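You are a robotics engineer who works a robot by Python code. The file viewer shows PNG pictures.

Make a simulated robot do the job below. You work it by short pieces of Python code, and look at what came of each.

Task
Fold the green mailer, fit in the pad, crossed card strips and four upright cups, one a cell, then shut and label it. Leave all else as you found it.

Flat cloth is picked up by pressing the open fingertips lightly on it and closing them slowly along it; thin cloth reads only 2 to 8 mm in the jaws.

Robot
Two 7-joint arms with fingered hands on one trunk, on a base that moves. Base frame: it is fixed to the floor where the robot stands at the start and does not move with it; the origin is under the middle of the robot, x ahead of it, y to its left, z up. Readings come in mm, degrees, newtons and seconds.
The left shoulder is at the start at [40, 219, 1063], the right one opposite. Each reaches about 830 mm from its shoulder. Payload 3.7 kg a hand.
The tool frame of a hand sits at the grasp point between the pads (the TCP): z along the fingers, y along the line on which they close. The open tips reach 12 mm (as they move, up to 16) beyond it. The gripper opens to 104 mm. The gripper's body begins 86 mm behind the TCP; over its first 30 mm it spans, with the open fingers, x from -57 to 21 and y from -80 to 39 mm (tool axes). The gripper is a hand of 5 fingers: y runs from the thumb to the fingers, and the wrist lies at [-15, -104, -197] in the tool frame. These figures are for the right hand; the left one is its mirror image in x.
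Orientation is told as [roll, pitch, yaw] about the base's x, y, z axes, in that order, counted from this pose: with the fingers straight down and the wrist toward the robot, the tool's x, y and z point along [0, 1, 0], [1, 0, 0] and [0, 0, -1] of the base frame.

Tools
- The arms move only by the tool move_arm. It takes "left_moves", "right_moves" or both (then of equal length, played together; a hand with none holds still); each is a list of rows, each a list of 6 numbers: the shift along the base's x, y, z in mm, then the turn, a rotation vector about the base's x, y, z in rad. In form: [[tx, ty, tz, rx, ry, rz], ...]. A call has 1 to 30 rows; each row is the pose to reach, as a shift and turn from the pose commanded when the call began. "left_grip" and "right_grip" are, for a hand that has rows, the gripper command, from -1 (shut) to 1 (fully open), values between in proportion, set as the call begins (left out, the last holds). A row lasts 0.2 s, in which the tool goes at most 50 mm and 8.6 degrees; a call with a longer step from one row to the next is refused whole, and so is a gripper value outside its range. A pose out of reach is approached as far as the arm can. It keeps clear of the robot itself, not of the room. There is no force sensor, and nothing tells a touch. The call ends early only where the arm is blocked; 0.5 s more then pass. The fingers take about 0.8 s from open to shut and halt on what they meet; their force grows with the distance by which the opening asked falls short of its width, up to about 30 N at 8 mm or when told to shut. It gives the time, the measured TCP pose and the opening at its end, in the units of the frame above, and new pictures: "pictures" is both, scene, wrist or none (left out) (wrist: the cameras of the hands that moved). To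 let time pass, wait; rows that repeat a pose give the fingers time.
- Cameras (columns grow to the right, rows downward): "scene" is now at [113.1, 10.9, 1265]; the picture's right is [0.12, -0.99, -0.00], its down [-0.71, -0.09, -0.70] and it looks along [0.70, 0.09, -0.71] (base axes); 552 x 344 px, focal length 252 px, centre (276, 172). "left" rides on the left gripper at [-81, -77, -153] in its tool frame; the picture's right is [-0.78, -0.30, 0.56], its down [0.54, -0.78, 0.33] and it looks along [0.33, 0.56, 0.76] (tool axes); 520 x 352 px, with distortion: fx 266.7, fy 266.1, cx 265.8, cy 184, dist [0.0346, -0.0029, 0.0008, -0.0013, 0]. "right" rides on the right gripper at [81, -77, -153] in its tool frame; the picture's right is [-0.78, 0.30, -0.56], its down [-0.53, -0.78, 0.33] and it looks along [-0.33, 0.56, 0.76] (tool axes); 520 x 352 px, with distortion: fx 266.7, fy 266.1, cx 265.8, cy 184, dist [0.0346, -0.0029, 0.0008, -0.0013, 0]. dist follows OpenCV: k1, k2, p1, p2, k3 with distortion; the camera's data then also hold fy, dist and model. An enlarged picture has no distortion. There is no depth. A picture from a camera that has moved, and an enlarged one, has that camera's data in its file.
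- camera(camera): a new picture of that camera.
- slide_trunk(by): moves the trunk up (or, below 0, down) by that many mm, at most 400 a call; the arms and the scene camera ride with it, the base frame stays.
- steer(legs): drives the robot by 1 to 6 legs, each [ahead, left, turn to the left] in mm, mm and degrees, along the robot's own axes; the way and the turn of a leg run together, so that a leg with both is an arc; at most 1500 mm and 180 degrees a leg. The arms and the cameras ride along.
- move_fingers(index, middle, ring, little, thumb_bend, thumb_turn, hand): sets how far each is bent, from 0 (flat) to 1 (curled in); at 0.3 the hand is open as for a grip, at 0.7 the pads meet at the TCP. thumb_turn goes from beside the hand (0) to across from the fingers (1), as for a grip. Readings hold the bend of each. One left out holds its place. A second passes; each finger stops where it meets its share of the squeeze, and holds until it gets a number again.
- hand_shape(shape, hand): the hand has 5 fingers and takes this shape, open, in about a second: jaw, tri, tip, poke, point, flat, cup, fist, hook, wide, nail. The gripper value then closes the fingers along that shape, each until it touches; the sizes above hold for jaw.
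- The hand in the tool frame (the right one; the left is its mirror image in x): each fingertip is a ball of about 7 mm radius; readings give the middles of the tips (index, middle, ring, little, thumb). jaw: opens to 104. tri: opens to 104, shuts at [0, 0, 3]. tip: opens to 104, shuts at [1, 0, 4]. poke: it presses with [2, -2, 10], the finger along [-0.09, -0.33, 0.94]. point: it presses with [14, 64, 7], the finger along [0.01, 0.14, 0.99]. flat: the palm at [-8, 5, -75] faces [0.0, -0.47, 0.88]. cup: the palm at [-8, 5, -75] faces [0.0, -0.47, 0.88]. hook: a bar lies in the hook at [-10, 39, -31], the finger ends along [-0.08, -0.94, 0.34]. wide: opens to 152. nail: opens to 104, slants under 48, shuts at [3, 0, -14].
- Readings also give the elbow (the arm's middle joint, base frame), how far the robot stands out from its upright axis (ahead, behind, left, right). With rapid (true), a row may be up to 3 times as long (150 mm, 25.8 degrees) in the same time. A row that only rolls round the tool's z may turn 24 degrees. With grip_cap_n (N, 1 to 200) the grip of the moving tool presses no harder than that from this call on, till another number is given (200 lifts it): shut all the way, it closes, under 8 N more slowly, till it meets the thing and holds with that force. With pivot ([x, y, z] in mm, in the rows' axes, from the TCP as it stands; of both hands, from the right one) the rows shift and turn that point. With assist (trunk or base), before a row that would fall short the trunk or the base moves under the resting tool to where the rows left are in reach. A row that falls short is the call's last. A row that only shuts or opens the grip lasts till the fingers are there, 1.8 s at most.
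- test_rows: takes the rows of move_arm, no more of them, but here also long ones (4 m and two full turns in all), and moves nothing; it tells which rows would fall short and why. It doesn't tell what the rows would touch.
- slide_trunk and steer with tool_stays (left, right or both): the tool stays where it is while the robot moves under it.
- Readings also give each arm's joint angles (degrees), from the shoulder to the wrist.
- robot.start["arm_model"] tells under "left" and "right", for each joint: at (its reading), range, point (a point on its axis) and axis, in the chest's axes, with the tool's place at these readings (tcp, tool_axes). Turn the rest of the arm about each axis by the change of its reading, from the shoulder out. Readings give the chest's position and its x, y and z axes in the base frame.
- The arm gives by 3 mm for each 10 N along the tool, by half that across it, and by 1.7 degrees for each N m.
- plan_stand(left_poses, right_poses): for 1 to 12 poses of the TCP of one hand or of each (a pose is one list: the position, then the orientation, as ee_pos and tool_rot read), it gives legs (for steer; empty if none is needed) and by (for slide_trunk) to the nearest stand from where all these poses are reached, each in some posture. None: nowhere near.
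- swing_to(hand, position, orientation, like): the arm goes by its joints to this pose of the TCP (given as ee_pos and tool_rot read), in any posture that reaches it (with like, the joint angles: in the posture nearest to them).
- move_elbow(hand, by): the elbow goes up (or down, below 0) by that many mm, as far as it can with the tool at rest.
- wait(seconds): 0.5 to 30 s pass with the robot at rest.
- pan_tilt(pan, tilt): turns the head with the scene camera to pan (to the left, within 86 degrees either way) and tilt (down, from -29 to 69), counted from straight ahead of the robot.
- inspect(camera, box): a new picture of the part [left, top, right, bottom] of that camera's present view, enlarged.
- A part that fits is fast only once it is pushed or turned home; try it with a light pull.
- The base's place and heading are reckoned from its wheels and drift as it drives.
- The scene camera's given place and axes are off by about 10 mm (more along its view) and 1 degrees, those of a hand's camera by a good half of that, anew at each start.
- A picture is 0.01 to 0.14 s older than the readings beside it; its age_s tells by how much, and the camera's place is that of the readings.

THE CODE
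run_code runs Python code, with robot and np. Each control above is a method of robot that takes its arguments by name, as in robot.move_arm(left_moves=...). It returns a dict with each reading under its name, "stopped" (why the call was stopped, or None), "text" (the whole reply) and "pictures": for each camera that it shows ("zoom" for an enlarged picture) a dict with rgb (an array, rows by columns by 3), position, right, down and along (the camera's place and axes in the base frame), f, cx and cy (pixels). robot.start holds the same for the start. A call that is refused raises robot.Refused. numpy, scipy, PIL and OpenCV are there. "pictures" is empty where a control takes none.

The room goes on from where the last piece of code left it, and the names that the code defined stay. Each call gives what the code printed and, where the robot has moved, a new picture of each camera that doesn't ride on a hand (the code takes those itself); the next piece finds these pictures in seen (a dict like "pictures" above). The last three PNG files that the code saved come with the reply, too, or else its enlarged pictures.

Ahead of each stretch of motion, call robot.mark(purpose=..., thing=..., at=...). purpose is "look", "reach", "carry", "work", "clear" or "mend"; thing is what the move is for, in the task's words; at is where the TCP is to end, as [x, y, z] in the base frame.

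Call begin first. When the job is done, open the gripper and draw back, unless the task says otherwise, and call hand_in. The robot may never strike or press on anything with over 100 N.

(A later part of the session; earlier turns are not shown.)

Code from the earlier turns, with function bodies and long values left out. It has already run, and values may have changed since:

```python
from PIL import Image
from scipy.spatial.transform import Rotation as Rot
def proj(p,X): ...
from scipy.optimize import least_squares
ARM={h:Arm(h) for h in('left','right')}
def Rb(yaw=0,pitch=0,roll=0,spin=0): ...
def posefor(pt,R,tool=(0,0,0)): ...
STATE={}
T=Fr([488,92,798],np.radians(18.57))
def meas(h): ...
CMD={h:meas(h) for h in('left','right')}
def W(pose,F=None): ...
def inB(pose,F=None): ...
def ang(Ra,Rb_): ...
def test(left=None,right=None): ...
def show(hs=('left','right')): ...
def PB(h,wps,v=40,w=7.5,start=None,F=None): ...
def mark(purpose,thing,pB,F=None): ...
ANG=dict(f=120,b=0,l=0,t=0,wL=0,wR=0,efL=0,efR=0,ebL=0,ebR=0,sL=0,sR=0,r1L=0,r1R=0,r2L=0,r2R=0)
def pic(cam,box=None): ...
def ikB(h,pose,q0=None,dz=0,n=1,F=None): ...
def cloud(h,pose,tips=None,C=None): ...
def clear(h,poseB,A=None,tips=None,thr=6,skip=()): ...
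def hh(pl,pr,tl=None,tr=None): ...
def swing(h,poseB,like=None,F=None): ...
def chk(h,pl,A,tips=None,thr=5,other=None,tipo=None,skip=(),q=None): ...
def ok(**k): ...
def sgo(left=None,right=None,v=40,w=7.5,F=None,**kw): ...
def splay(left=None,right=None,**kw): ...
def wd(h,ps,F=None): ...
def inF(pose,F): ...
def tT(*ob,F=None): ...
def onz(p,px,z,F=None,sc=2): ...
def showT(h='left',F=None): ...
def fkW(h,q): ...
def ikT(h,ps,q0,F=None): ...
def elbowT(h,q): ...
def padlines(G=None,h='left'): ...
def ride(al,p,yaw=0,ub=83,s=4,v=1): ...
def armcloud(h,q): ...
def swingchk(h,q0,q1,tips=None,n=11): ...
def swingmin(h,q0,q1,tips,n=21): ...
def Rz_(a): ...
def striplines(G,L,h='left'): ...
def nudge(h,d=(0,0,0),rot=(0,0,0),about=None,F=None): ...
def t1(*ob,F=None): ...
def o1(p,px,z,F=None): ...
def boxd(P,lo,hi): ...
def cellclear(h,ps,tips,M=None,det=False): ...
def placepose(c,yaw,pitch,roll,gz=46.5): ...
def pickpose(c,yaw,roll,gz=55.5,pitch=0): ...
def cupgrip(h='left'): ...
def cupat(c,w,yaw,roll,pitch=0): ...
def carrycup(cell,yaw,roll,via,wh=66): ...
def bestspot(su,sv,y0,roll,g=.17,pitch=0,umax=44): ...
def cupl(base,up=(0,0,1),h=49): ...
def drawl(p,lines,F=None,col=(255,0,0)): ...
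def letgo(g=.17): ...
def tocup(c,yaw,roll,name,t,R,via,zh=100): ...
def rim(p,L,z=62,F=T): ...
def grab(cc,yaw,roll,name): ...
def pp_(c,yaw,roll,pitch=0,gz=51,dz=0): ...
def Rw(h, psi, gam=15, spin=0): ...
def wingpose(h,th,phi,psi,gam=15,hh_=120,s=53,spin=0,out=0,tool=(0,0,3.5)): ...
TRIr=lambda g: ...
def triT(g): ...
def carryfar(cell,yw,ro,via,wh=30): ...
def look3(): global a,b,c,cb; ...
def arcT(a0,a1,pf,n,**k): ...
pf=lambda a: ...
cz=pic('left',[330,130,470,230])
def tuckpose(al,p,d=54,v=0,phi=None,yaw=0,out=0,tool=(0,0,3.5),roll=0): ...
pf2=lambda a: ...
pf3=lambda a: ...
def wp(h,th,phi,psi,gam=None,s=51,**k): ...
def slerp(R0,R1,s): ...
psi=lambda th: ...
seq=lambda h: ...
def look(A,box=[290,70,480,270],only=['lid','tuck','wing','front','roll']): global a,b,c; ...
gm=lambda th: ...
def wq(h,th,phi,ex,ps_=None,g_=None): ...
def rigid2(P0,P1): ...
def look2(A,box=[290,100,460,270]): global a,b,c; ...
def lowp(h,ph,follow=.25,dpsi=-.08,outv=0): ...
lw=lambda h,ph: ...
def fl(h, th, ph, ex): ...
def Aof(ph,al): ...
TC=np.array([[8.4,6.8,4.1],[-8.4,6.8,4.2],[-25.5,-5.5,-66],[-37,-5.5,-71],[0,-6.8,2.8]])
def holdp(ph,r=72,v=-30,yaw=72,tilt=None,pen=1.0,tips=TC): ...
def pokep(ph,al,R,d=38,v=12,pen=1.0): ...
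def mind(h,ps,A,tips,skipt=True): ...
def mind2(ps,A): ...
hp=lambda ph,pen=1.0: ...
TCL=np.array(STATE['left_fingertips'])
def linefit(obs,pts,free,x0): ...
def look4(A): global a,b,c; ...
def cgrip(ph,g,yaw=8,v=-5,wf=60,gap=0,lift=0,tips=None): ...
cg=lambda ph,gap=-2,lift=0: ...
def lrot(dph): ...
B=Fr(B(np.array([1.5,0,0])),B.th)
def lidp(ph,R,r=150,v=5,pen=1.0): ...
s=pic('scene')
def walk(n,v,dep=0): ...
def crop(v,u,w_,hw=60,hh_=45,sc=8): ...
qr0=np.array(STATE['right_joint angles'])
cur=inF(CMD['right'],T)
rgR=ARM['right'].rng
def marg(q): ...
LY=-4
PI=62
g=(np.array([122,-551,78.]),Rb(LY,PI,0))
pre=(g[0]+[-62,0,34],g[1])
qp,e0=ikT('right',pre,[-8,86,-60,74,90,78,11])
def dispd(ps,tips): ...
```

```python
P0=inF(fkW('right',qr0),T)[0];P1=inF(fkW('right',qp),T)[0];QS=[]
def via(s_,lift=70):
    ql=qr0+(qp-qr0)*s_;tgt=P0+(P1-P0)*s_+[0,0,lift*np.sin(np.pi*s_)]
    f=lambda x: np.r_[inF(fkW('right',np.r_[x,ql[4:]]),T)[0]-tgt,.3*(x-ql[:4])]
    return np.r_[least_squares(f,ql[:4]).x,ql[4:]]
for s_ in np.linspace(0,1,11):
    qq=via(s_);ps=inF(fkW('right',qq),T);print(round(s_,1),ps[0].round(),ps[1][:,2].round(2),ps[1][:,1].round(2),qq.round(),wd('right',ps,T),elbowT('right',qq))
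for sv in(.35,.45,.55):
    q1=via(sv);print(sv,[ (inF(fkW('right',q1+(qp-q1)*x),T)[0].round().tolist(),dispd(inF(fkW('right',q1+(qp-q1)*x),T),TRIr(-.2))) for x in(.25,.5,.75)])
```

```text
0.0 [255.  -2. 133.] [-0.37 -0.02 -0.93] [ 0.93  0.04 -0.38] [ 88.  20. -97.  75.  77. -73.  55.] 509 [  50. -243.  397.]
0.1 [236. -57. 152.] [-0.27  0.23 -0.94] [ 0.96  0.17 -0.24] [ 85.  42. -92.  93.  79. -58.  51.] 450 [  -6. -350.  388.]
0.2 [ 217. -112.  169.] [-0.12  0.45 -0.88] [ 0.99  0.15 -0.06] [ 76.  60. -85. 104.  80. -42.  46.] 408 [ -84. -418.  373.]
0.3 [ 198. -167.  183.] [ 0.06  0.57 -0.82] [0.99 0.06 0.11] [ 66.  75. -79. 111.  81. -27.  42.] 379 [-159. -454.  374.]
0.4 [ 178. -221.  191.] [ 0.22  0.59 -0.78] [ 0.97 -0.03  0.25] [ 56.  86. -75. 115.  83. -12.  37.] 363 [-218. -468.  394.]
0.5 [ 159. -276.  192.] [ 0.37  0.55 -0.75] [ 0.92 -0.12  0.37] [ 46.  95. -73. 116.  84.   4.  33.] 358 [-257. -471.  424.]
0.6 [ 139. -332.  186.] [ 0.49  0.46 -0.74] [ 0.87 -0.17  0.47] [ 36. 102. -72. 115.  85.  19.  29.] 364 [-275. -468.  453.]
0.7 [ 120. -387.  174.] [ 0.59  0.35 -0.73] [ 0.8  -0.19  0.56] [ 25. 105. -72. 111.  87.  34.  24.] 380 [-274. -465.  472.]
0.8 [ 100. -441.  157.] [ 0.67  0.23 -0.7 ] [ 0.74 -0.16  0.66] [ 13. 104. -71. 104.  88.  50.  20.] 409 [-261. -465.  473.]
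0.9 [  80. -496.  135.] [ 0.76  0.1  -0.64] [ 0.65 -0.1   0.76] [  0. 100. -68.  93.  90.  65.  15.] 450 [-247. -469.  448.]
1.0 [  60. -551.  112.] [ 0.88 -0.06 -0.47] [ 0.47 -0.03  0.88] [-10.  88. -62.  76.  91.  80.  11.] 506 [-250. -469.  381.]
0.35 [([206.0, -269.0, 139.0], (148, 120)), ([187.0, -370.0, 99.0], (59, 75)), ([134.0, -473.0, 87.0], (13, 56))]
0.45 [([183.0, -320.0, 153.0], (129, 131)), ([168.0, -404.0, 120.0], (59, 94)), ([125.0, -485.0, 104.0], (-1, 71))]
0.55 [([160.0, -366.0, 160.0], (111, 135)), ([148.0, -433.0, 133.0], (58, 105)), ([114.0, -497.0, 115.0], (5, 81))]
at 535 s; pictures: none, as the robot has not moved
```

```python
pre2=(g[0]+[-78,0,70],g[1]);qp2,e=ikT('right',pre2,qp);print(qp2.round(),e,elbowT('right',qp2))
wpsR=[inF(fkW('right',via(x,85)),T) for x in(.09,.18,.27,.36)]
plR=PB('right',wpsR,42,7.8,F=T);q1=chk('right',plR,ANG,TRIr(.5),15)
print([(inF(fkW('right',q1+(qp2-q1)*x),T)[0].round().tolist(),dispd(inF(fkW('right',q1+(qp2-q1)*x),T),TRIr(-.2))) for x in np.linspace(.1,1,10)])
p,R=inB(CMD['left'])
for yaw,pi,sp in((-65,20,0),(-50,30,-30),(-45,35,-45)):
    RW=Rb(yaw,pi,0,sp);plL=PB('left',[(np.array([-50,90,150.]),slerp(R,RW,.55)),(np.array([-10,150,150.]),RW)],40,7.8)
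    ql=chk('left',plL,ANG,TCL,15);print(round(ang(R,RW)),ikB('left',(np.array([30,-20,92.]),RW),ql)[0].round())
```

```text
[-14.  96. -64.  83.  96.  86.  11.] 0.031758287466585336 [-242. -471.  424.]
right 7 end q [ 71.  83. -86. 115.  82. -17.  40.]
[([192.0, -225.0, 182.0], (206, 164)), ([194.0, -257.0, 162.0], (170, 143)), ([190.0, -294.0, 144.0], (132, 123)), ([181.0, -335.0, 128.0], (96, 106)), ([166.0, -378.0, 117.0], (66, 92)), ([146.0, -420.0, 111.0], (43, 84)), ([122.0, -460.0, 111.0], (28, 81)), ([97.0, -496.0, 117.0], (19, 84)), ([70.0, -527.0, 130.0], (46, 93)), ([44.0, -551.0, 148.0], (75, 108))]
left 16 end q [ 107.   40. -137.   90.   10.   30.   75.]
118 [  92.   17. -127.   80.   15.   15.   75.]
left 10 end q [ 69.  58. -91. 112.  28. -19.  65.]
74 [ 55.  27. -82.  99.   9. -35.  73.]
left 7 end q [ 49.  56. -70. 119.  12. -37.  85.]
54 [ 44.  23. -74. 102.  -5. -50.  88.]
at 535 s; pictures: none, as the robot has not moved
```

```python
pre2=(g[0]+[-84,0,80],g[1]);qp2,e=ikT('right',pre2,qp)
wpsR=[inF(fkW('right',via(x,125)),T) for x in(.09,.18,.27,.36)]
plR=PB('right',wpsR,42,7.8,F=T);q1=chk('right',plR,ANG,TRIr(.5),15)
RW=Rb(-45,35,0,-45);plL=PB('left',[(np.array([-50,90,150.]),slerp(R,RW,.55)),(np.array([-10,150,150.]),RW)],40,7.8)
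mark('reach','the label',g[0],T)
splay(left=plL,right=plR,rg=-.3)
q1=np.array(STATE['right_joint angles'])
dd=[dispd(inF(fkW('right',q1+(qp2-q1)*x),T),TRIr(-.3)) for x in np.linspace(.1,1,10)];print(dd)
assert min(d[0] for d in dd)>28
swing('right',pre2,like=qp2,F=T)
s=pic('scene');b=pic('right');Image.fromarray(b['rgb']).resize((1040,704),Image.BICUBIC).save('b.png')
```

```text
right 8 end q [ 73.  85. -85. 118.  82. -17.  40.]
left tcpB [-12.1 149.3 152.9] err [-2.1 -0.7  2.9] ang 0.3 open 0.1 bend [0.71, 0.72, 1.0, 1.0, 0.74, 1.0] q [ 48  56 -69 119  12 -37  85]
right tcpB [  40.8 -221.9  232. ] err [ 2.9  1.6 -1.5] ang 0.2 open 35.2 bend [0.56, 0.56, 0.95, 0.96, 0.57, 1.0] q [ 70  85 -81 117  82 -17  40]
[(228, 197), (190, 174), (151, 151), (116, 131), (83, 114), (60, 103), (35, 97), (31, 98), (57, 107), (88, 121)]
right tcpB [ -37.6 -597.6  153.5] err [ 0.1 -0.2 -0.1] ang 0.3 open 35.2 bend [0.56, 0.56, 0.95, 0.96, 0.57, 1.0] q [-10  98 -69  86  96  86  11]
at 542 s; pictures: scene, b.png
```

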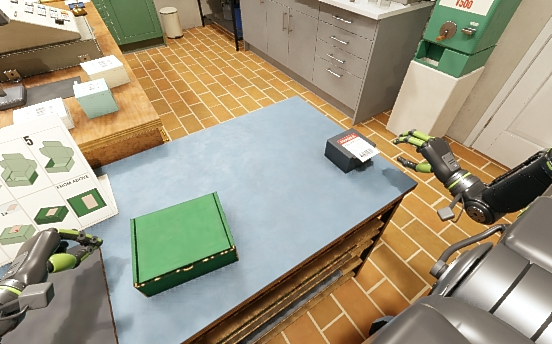

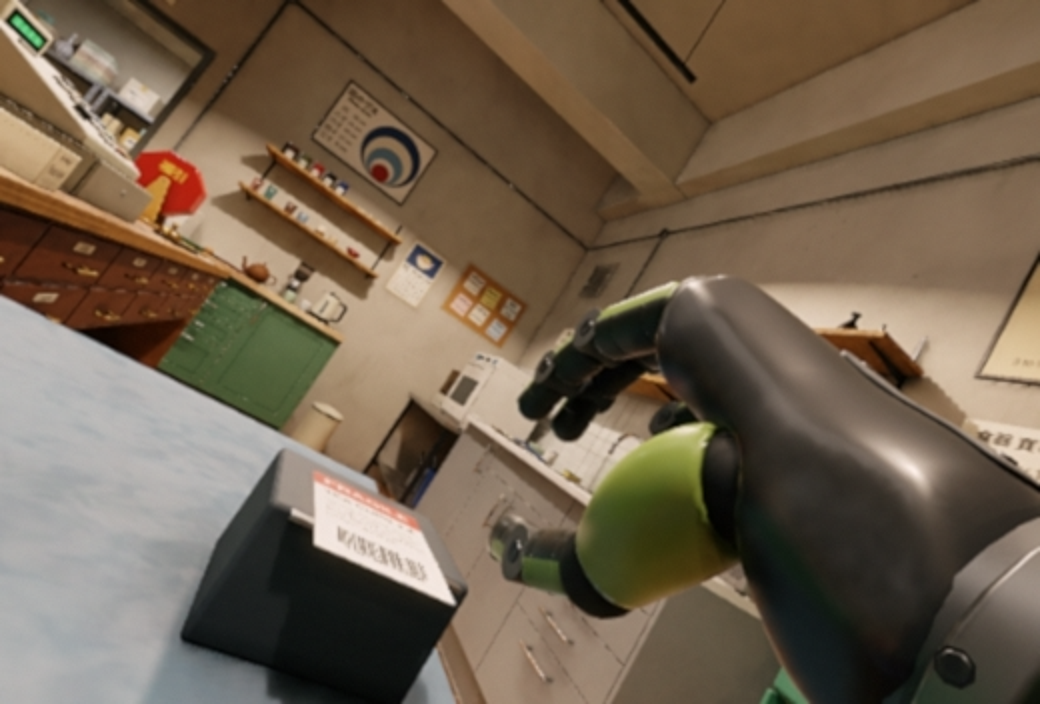

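```python
sz=pic('scene',[318,122,388,178]);Image.fromarray(sz['rgb']).resize((1104,688),Image.BICUBIC).save('a.png')
bz=pic('right',[125,215,245,315]);Image.fromarray(bz['rgb']).resize((1040,704),Image.BICUBIC).save('b.png')
mz=pic('scene',[120,180,250,305]);Image.fromarray(mz['rgb']).resize((1104,688),Image.BICUBIC).save('c.png')
```

```text
at 542 s; pictures: a.png, b.png, c.png
```

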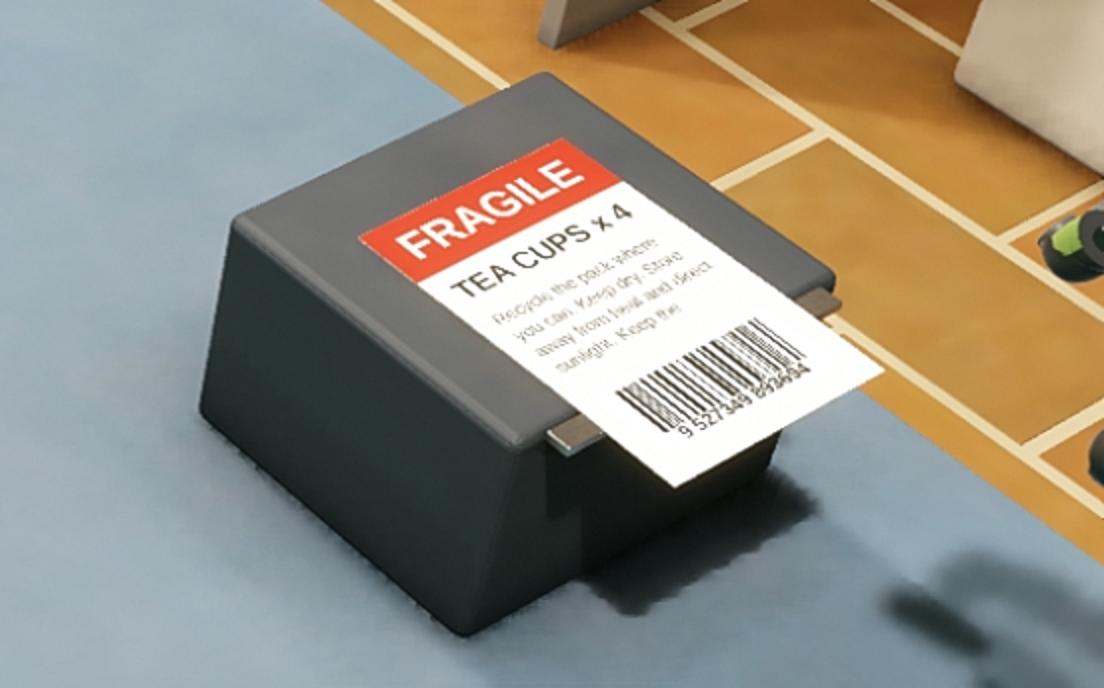

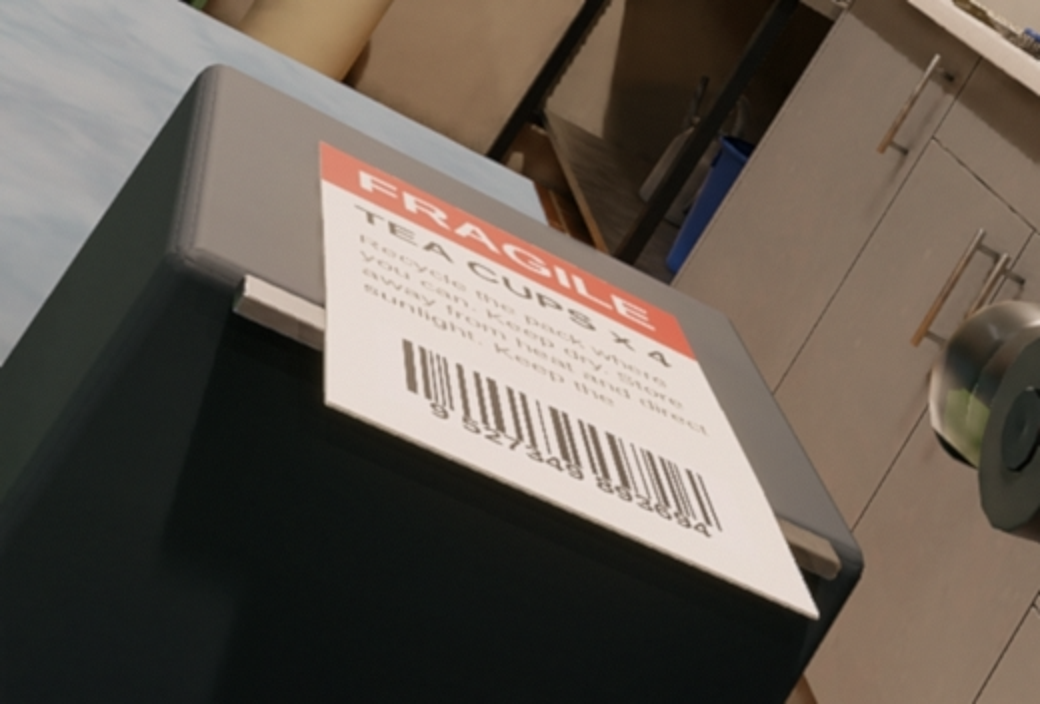

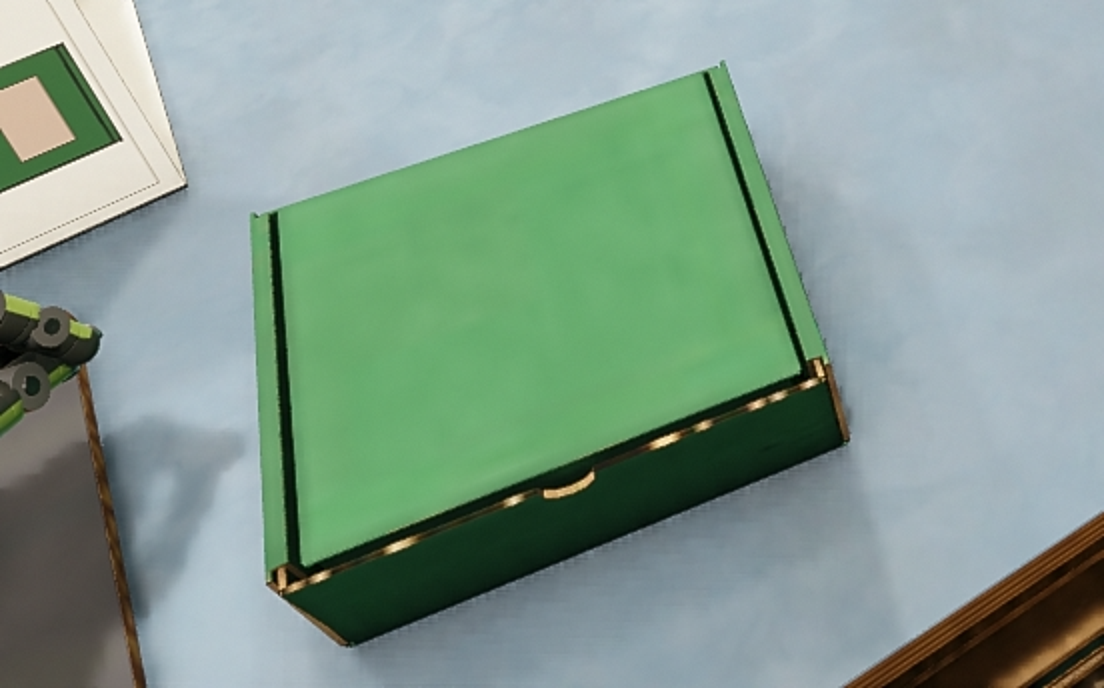

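```python
SP=[(673,488),(883,370),(562,139),(359,236)];BP=[(326,403),(818,616),(676,316),(320,141)]
LC=[]
for p1,p2 in zip(SP,BP):
    X,res=tT((sz,p1),(bz,p2));LC.append(X);print(X,res)
LC=np.array(LC);print('w',np.linalg.norm(LC[0]-LC[1]),np.linalg.norm(LC[2]-LC[3]),'l',np.linalg.norm(LC[0]-LC[3]),np.linalg.norm(LC[1]-LC[2]))
def labc(x,L,Wd): 
    R=Rot.from_euler('z',x[3],degrees=True).as_matrix();return np.array(x[:3])+np.array([[0,Wd/2,0],[0,-Wd/2,0],[L,-Wd/2,0],[L,Wd/2,0]])@R.T
for nm,pp,px in(('hand',bz,BP),('scene',sz,SP)):
    f=lambda x: (proj(pp,T(labc(x,x[4],76)))-np.array(px)/2).ravel()
    s_=least_squares(f,[111,-550,77,-4,114]);print(nm,s_.x.round(1),np.abs(s_.fun).max().round(1))
print('peel plate',tT((sz,(567,450)),(bz,(236,305))),'table corner of dispenser',onz(sz,(465,636),0).round(1),onz(b,(183,640),0).round(1))
```

```text
[ 111.4 -515.7   76.7] [0.2, 0.2]
[ 109.5 -590.5   77.4] [0.2, 0.2]
[ 222.1 -593.1   78.5] [0.2, 0.2]
[ 224.2 -518.2   78.4] [0.5, 0.5]
w 74.82740139815088 74.92950019851992 l 112.84050691130378 112.63538520376267
hand [ 113.6 -554.5   76.    -1.5  117.7] 1.8
scene [ 114.  -559.7   71.    -1.9  115.1] 1.5
peel plate (array([ 136.4, -504.9,   75.4]), [0.4, 0.4]) table corner of dispenser [ 147.7 -501.3    0. ] [ 153.2 -498.8    0. ]
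at 542 s; pictures: none, as the robot has not moved
```

```python
LY=-1.3;PI=74;Rg=Rb(LY,PI,0)
gp=posefor([110.5+11.5,-553.4,77.8],Rg,[0,0,3.5])
pl=PB('right',[(gp[0]+[-52,0,22],Rb(LY,70,0),25),(gp[0]+[-26,0,2],Rg,20),gp+(10,)],30,7,F=T)
qq=np.array(STATE['right_joint angles'])
for x in pl:
    qq,e=ikT('right',inF(x,T),qq);P,Rr,N=cloud('right',inF(x,T),TRIr(-.3));dt=boxd(P,np.array([9,-900,-60]),np.array([700,0,0]))-Rr
    print(inF(x,T)[0].round(),qq.round(),round(e,1),N[dt.argmin()],dt.min().round())
mark('reach','the label',gp[0],T)
splay(right=pl);showT('right')
sz=pic('scene',[318,122,398,188]);Image.fromarray(sz['rgb']).resize((1104,688),Image.BICUBIC).save('a.png')
bz=pic('right',[130,130,400,352]);Image.fromarray(bz['rgb']).resize((1040,704),Image.BICUBIC).save('b.png')
```

```text
[  47. -552.  132.] [ -8.  90. -66.  77.  92.  86.  12.] 0.1 th 93.0
[  59. -553.  111.] [ -6.  82. -64.  68.  87.  86.  14.] 0.0 th 70.0
[  72. -553.   95.] [ -2.  76. -62.  60.  83.  85.  17.] 0.0 th 53.0
[  88. -553.   82.] [  2.  69. -61.  51.  79.  85.  19.] 0.1 th 39.0
[ 101. -553.   80.] [  5.  67. -61.  49.  77.  84.  20.] 0.0 th 36.0
[ 111. -553.   79.] [  6.  66. -61.  47.  76.  82.  21.] 0.2 th 35.0
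[ 119. -553.   79.] [  8.  65. -61.  46.  76.  81.  21.] 0.1 wrist 32.0
right tcpB [  42.5 -583.6   74. ] err [ 0.6  0.1 -0.4] ang 0.3 open 35.2 bend [0.56, 0.56, 0.95, 0.96, 0.57, 1.0] q [  8  65 -61  46  75  82  22]
right tcp [ 119.3 -553.4   78.4] err [ 0.6 -0.1 -0.4] open 35.2 tips [[130.2, -546.3, 101.5], [129.7, -562.3, 101.5], [64.4, -578.1, 86.6], [57.3, -588.3, 88.1], [115.5, -553.4, 52.2]]
at 544 s; pictures: scene, a.png, b.png
```

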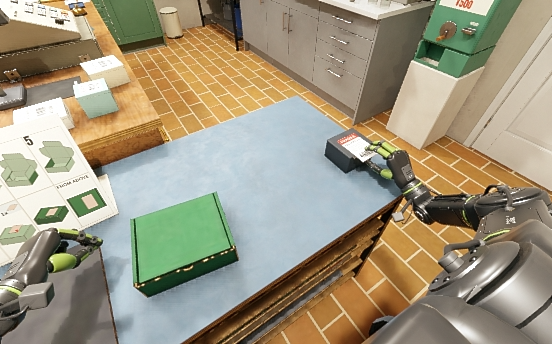

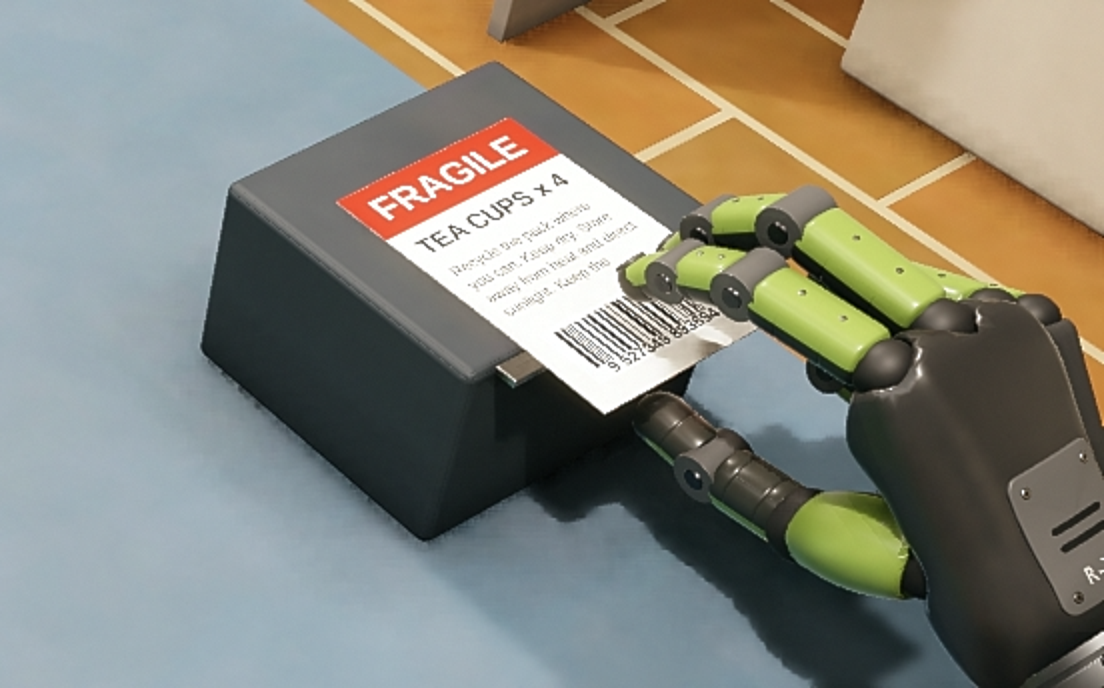

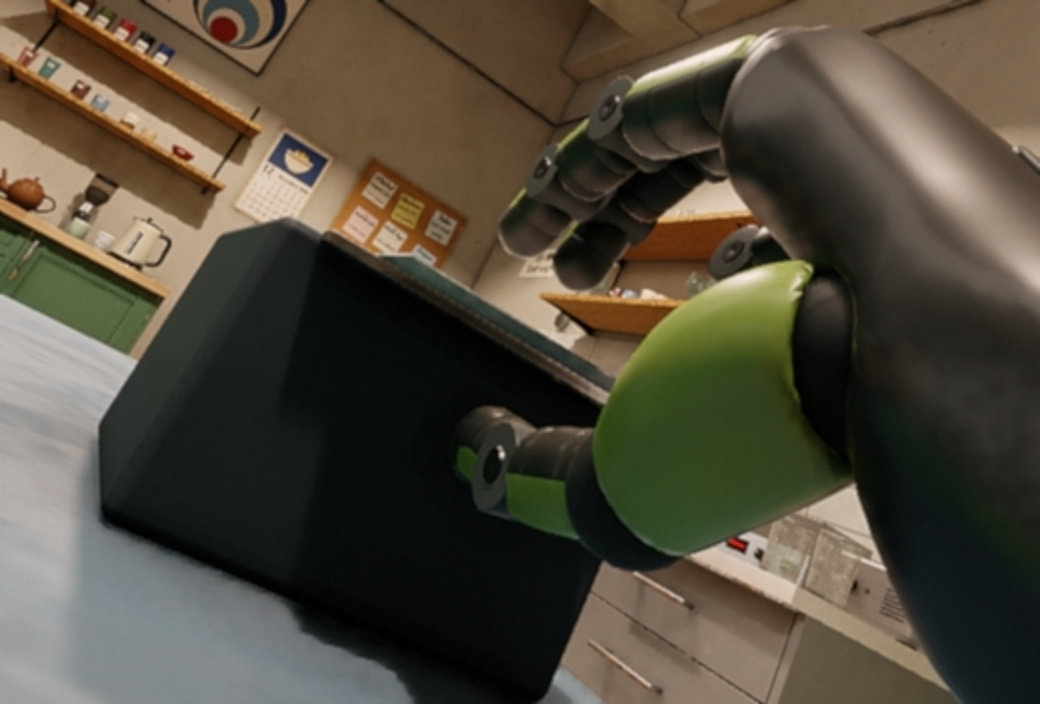

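```python
print(tT((sz,(606,414)),(bz,(411,255))))
tp=inF(meas('right'),T);tips=tp[0]+np.array(STATE['right_fingertips'])@tp[1].T
print((proj(bz,T(np.vstack([tips[[0,1,4]],LC[:2]])))*2).round(),(proj(sz,T(np.vstack([tips[[0,1,4]],LC[:2]])))*2).round())
```

```text
(array([ 111.3, -515.7,   76. ]), [0.7, 0.7])
[[539. 227.]
 [589. 260.]
 [498. 440.]
 [416. 252.]
 [682. 410.]] [[647. 273.]
 [686. 253.]
 [660. 413.]
 [604. 413.]
 [781. 314.]]
at 544 s; pictures: none, as the robot has not moved
```

```python
splay(right=[CMD['right']],rg=-1,grip_cap_n=8);showT('right');print(np.array(STATE['right_fingertips'])[[0,1,4]])
def looklab():
    global sz,bz
    sz=pic('scene',[308,112,398,188]);Image.fromarray(sz['rgb']).resize((1104,688),Image.BICUBIC).save('a.png')
    bz=pic('right',[130,130,400,352]);Image.fromarray(bz['rgb']).resize((1040,704),Image.BICUBIC).save('b.png')
looklab()
```

```text
right tcpB [  42.5 -583.8   74.5] err [ 0.6 -0.1  0.1] ang 0.2 open 0.0 bend [0.68, 0.7, 0.95, 0.96, 0.7, 1.0] q [  8  65 -61  46  75  82  22]
right tcp [ 119.2 -553.6   78.9] err [ 0.6 -0.3  0.1] open 0.0 tips [[125.9, -544.8, 82.8], [124.8, -562.7, 85.3], [62.5, -577.1, 88.1], [57.1, -588.3, 88.5], [119.8, -553.6, 71.6]]
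[[ 8.9  5.6  5.1]
 [-9.   7.7  3.8]
 [ 0.  -6.8  2.6]]
at 546 s; pictures: scene, a.png, b.png
```

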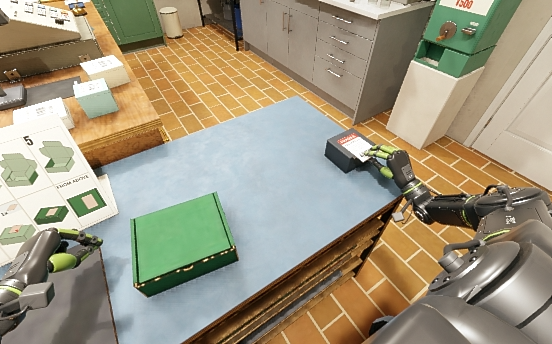

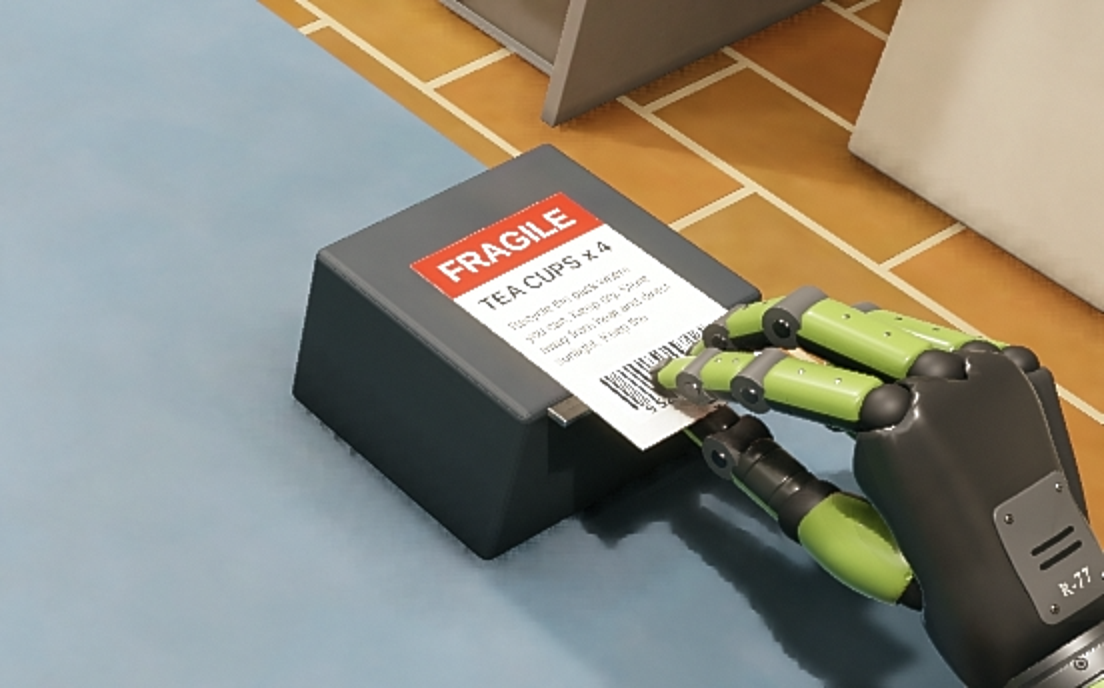

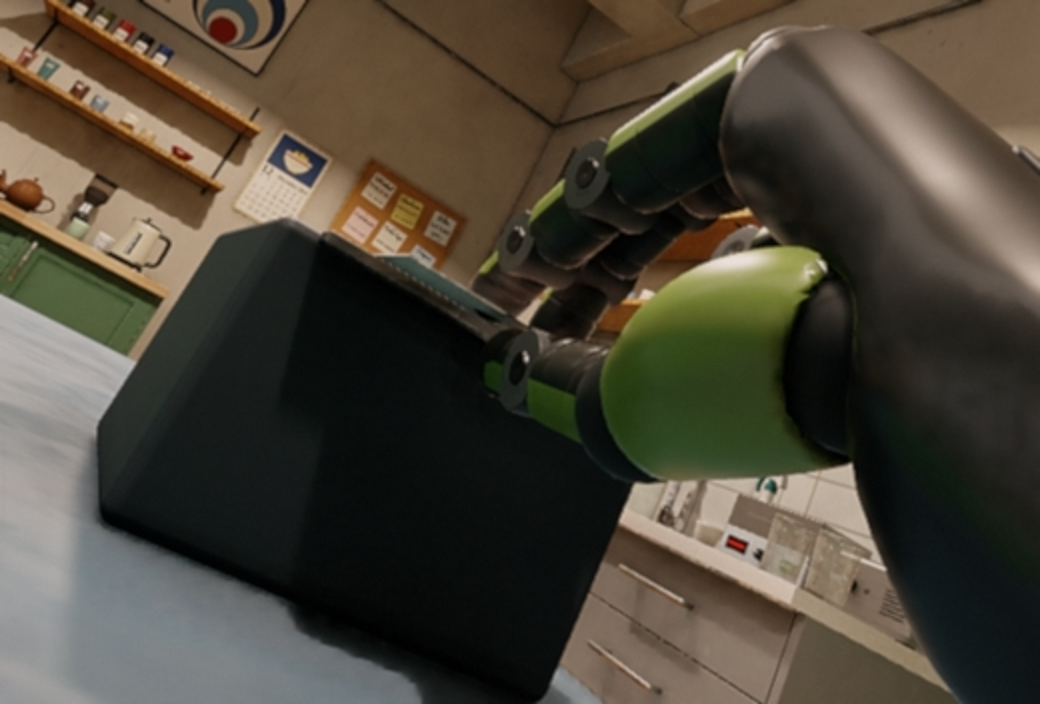

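```python
p,R=inF(CMD['right'],T)
mark('carry','the label onto the mailer\'s lid',np.array([-50,-20,100.]))
sgo(right=[(p+[-1,0,5],R,4),(p+[-4,0,18],R,8),(p+[-10,0,42],R,14)],F=T)
showT('right');looklab()
```

```text
right tcpB [  33.2 -583.8  115.4] err [ 1.2  1.9 -1. ] ang 0.5 open 0.0 bend [0.7, 0.71, 1.0, 1.0, 0.7, 1.0] q [  2  76 -60  60  81  81  17]
right tcp [ 110.1 -551.7  119.8] err [ 1.5  1.6 -1. ] open 0.0 tips [[115.7, -543.5, 122.4], [114.2, -560.5, 122.2], [45.1, -575.6, 133.5], [40.5, -587.5, 133.8], [110.7, -551.7, 112.5]]
at 547 s; pictures: scene, a.png, b.png
```

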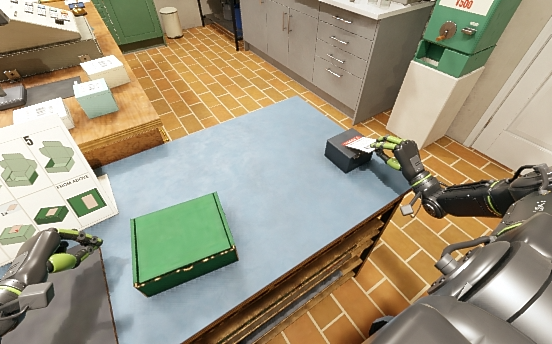

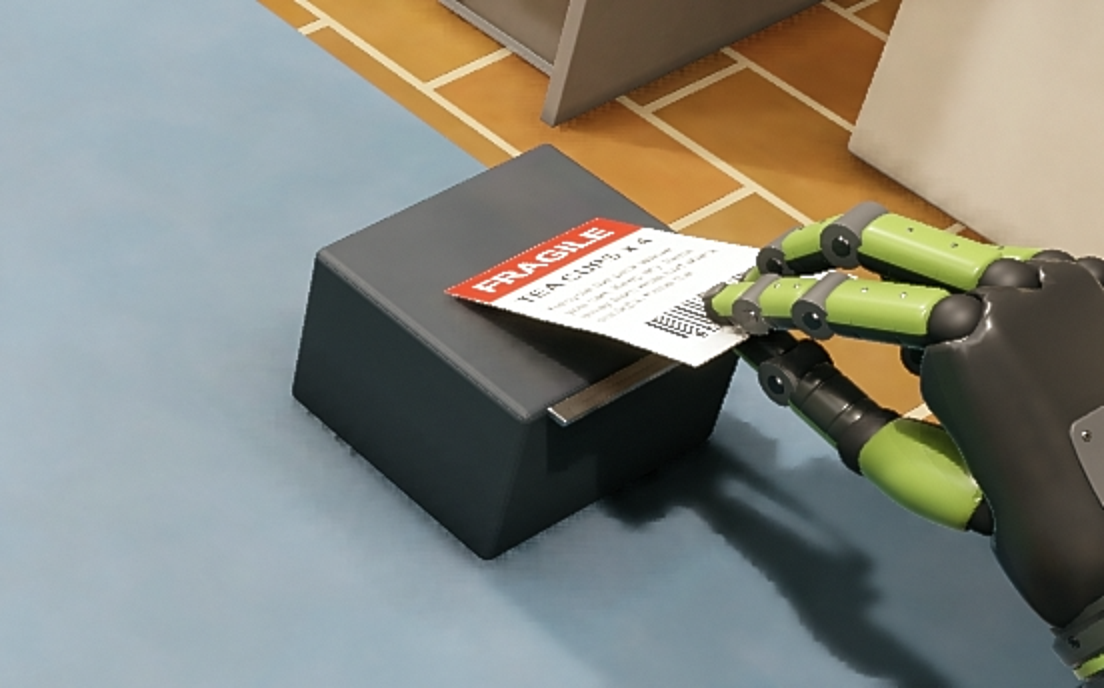

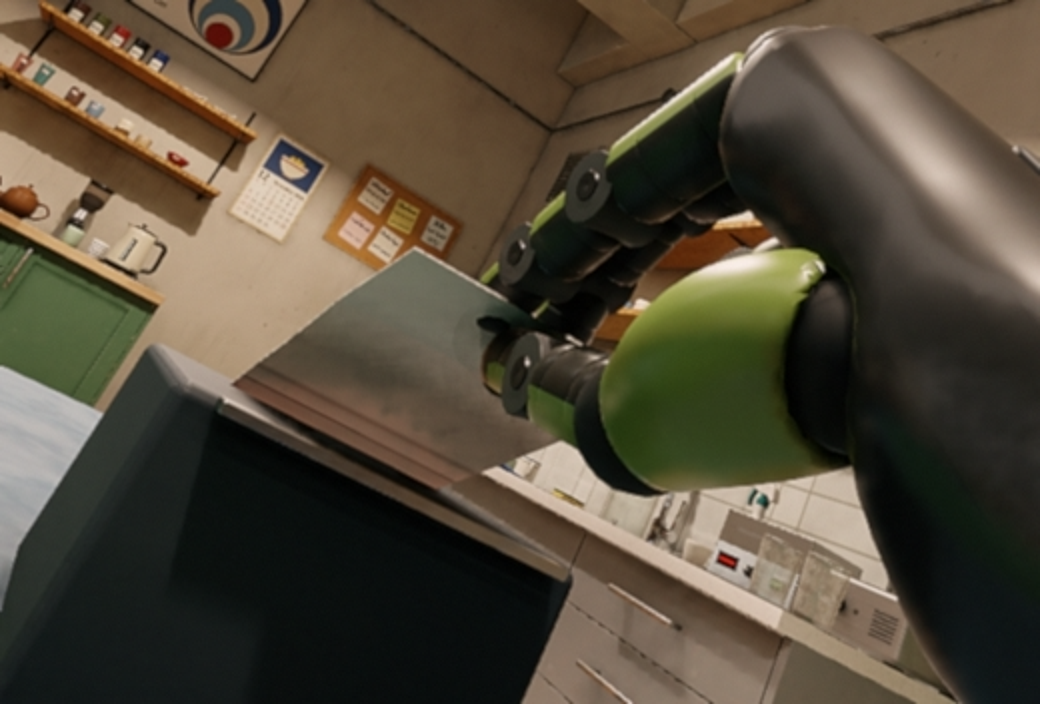

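```python
p,R=inF(CMD['right'],T)
hv=posefor([-52,-20,172],Rb(0,66,0),[0,0,3.5]);hvT=inF(W(hv,B),T)
pl=PB('right',[(p+[-14,8,36],R,22),(np.array([95,-460,190.]),slerp(R,hvT[1],.2)),(np.array([118,-200,192.]),slerp(R,hvT[1],.7)),hvT+(30,)],38,7,F=T)
qq=np.array(STATE['right_joint angles'])
for x in pl:
    qq,e=ikT('right',inF(x,T),qq)
    if e>1 or marg(qq)<15: print(inF(x,T)[0].round(),qq.round(),round(e,1))
print(qq.round(),elbowT('right',qq),len(pl),hh(inB(CMD['left']),hv,TCL,TC),test(right=pl)[:50])
```

```text
[ 113. -249.  192.] [  1.  74. -56. 129. 103.  79. -59.] 0.0
[ 117. -214.  192.] [  3.  66. -57. 131. 104.  78. -68.] 0.0
[ 119. -182.  192.] [  5.  59. -58. 132. 104.  77. -76.] 0.0
[ 122. -151.  191.] [  6.  52. -59. 131. 104.  77. -83.] 0.0
[ 125. -120.  190.] [  8.  45. -61. 130. 103.  78. -89.] 0.0
[  13.   16.  -68.  115.   98.   81. -102.] [-179. -226.  110.] 19 cam-cam 111 every row is in reach
right fingertips at the last
at 547 s; pictures: scene
```

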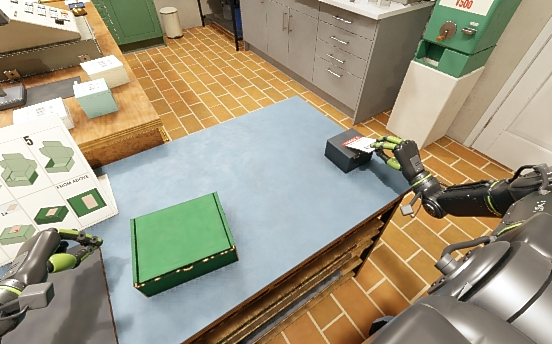

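```python
splay(right=pl);print(np.array(STATE['right_fingertips'])[[0,1,4]])
def looklab(box=[110,160,270,310]):
    global sz,bz,cz
    sz=pic('scene',box);Image.fromarray(sz['rgb']).resize((1104,688),Image.BICUBIC).save('a.png')
    bz=pic('right');Image.fromarray(bz['rgb']).resize((1040,704),Image.BICUBIC).save('b.png')
    cz=pic('left');Image.fromarray(cz['rgb']).resize((1040,704),Image.BICUBIC).save('c.png')
looklab()
```

```text
right tcpB [-55.2 -16.9 174.4] err [-0.   3.1  1. ] ang 0.2 open 0.0 bend [0.71, 0.71, 1.0, 1.0, 0.69, 1.0] q [  12   16  -67  115   96   80 -102]
[[ 8.3  4.   4.5]
 [-8.7  3.5  3.4]
 [-0.5 -7.1  1.2]]
at 552 s; pictures: scene, a.png, b.png, c.png
```

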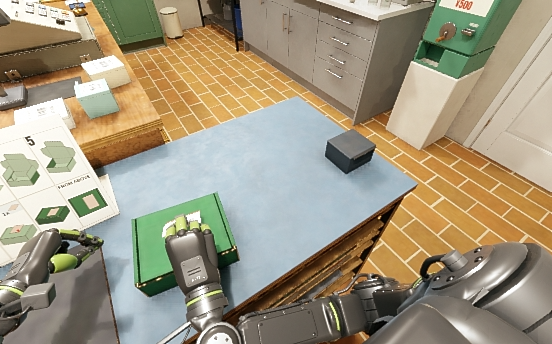

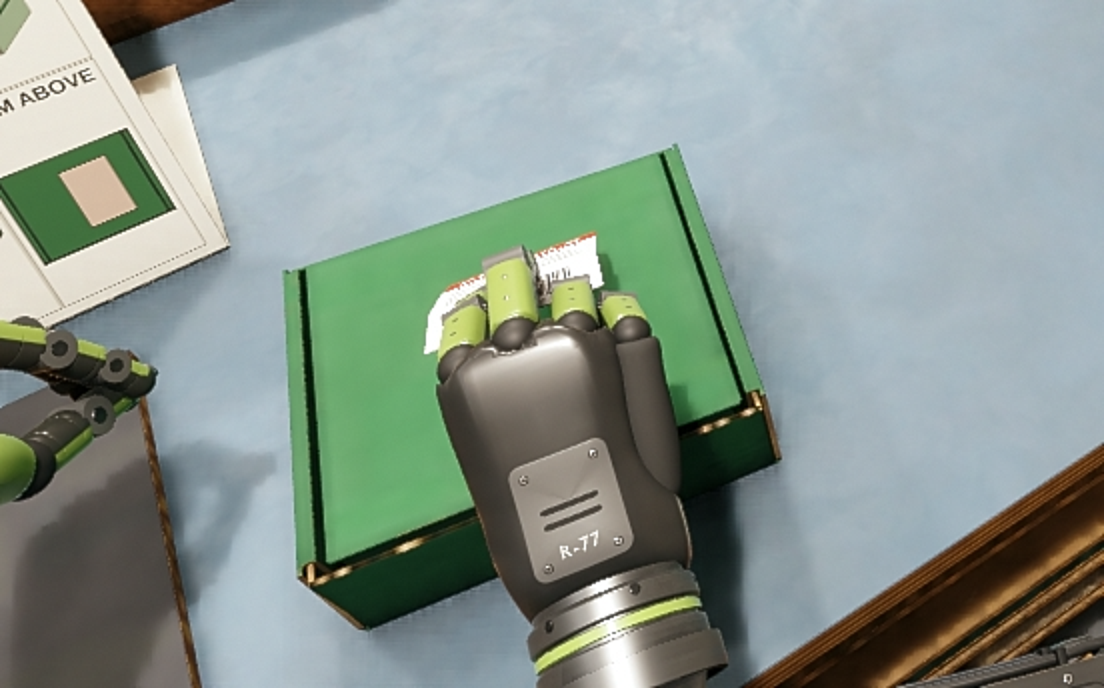

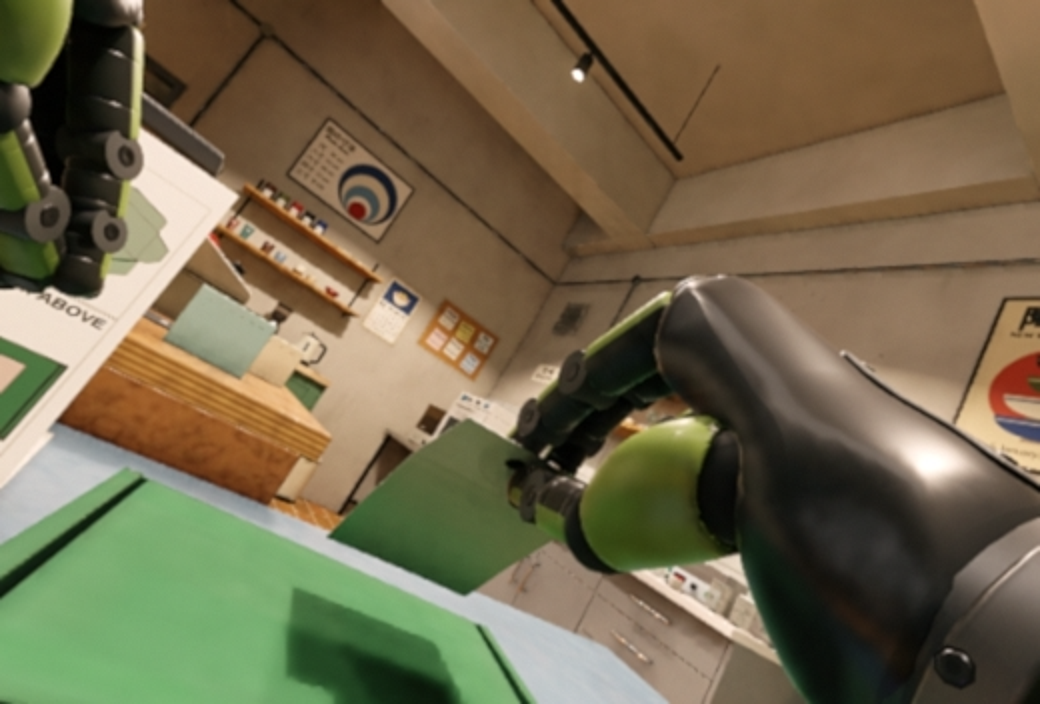

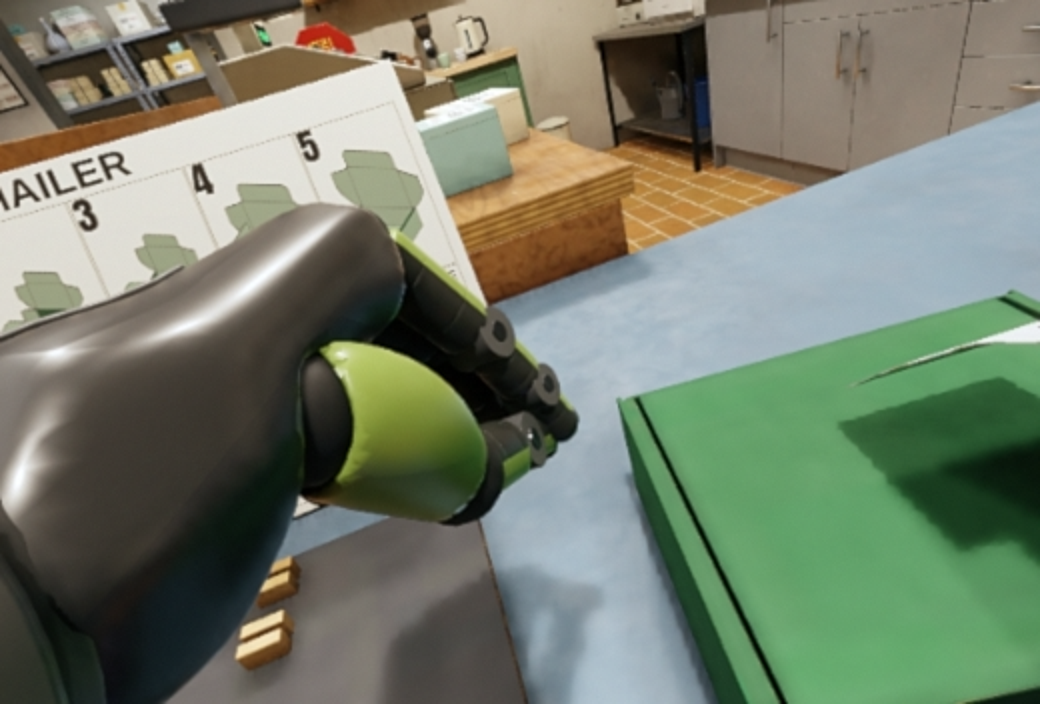

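```python
import inspect as _i
show()
print(TCL,TC)
looklab([110,160,270,310])
```

```text
left tcpB [-11.9 150.7 150.4] err [-1.9  0.7  0.4] ang 0.4 open 0.1 bend [0.71, 0.72, 1.0, 1.0, 0.74, 1.0] q [ 48  56 -69 119  12 -37  85]
right tcpB [-55.2 -16.9 174.4] err [-0.   3.1  1. ] ang 0.2 open 0.0 bend [0.71, 0.71, 1.0, 1.0, 0.69, 1.0] q [  12   16  -67  115   96   80 -102]
[[ -9.3   1.3   3.7]
 [  9.4  -0.1   2.6]
 [ 25.2  -3.7 -65.6]
 [ 36.5  -5.4 -69.8]
 [ -0.2  -1.2   1.2]] [[  8.4   6.8   4.1]
 [ -8.4   6.8   4.2]
 [-25.5  -5.5 -66. ]
 [-37.   -5.5 -71. ]
 [  0.   -6.8   2.8]]
at 552 s; pictures: a.png, b.png, c.png
```

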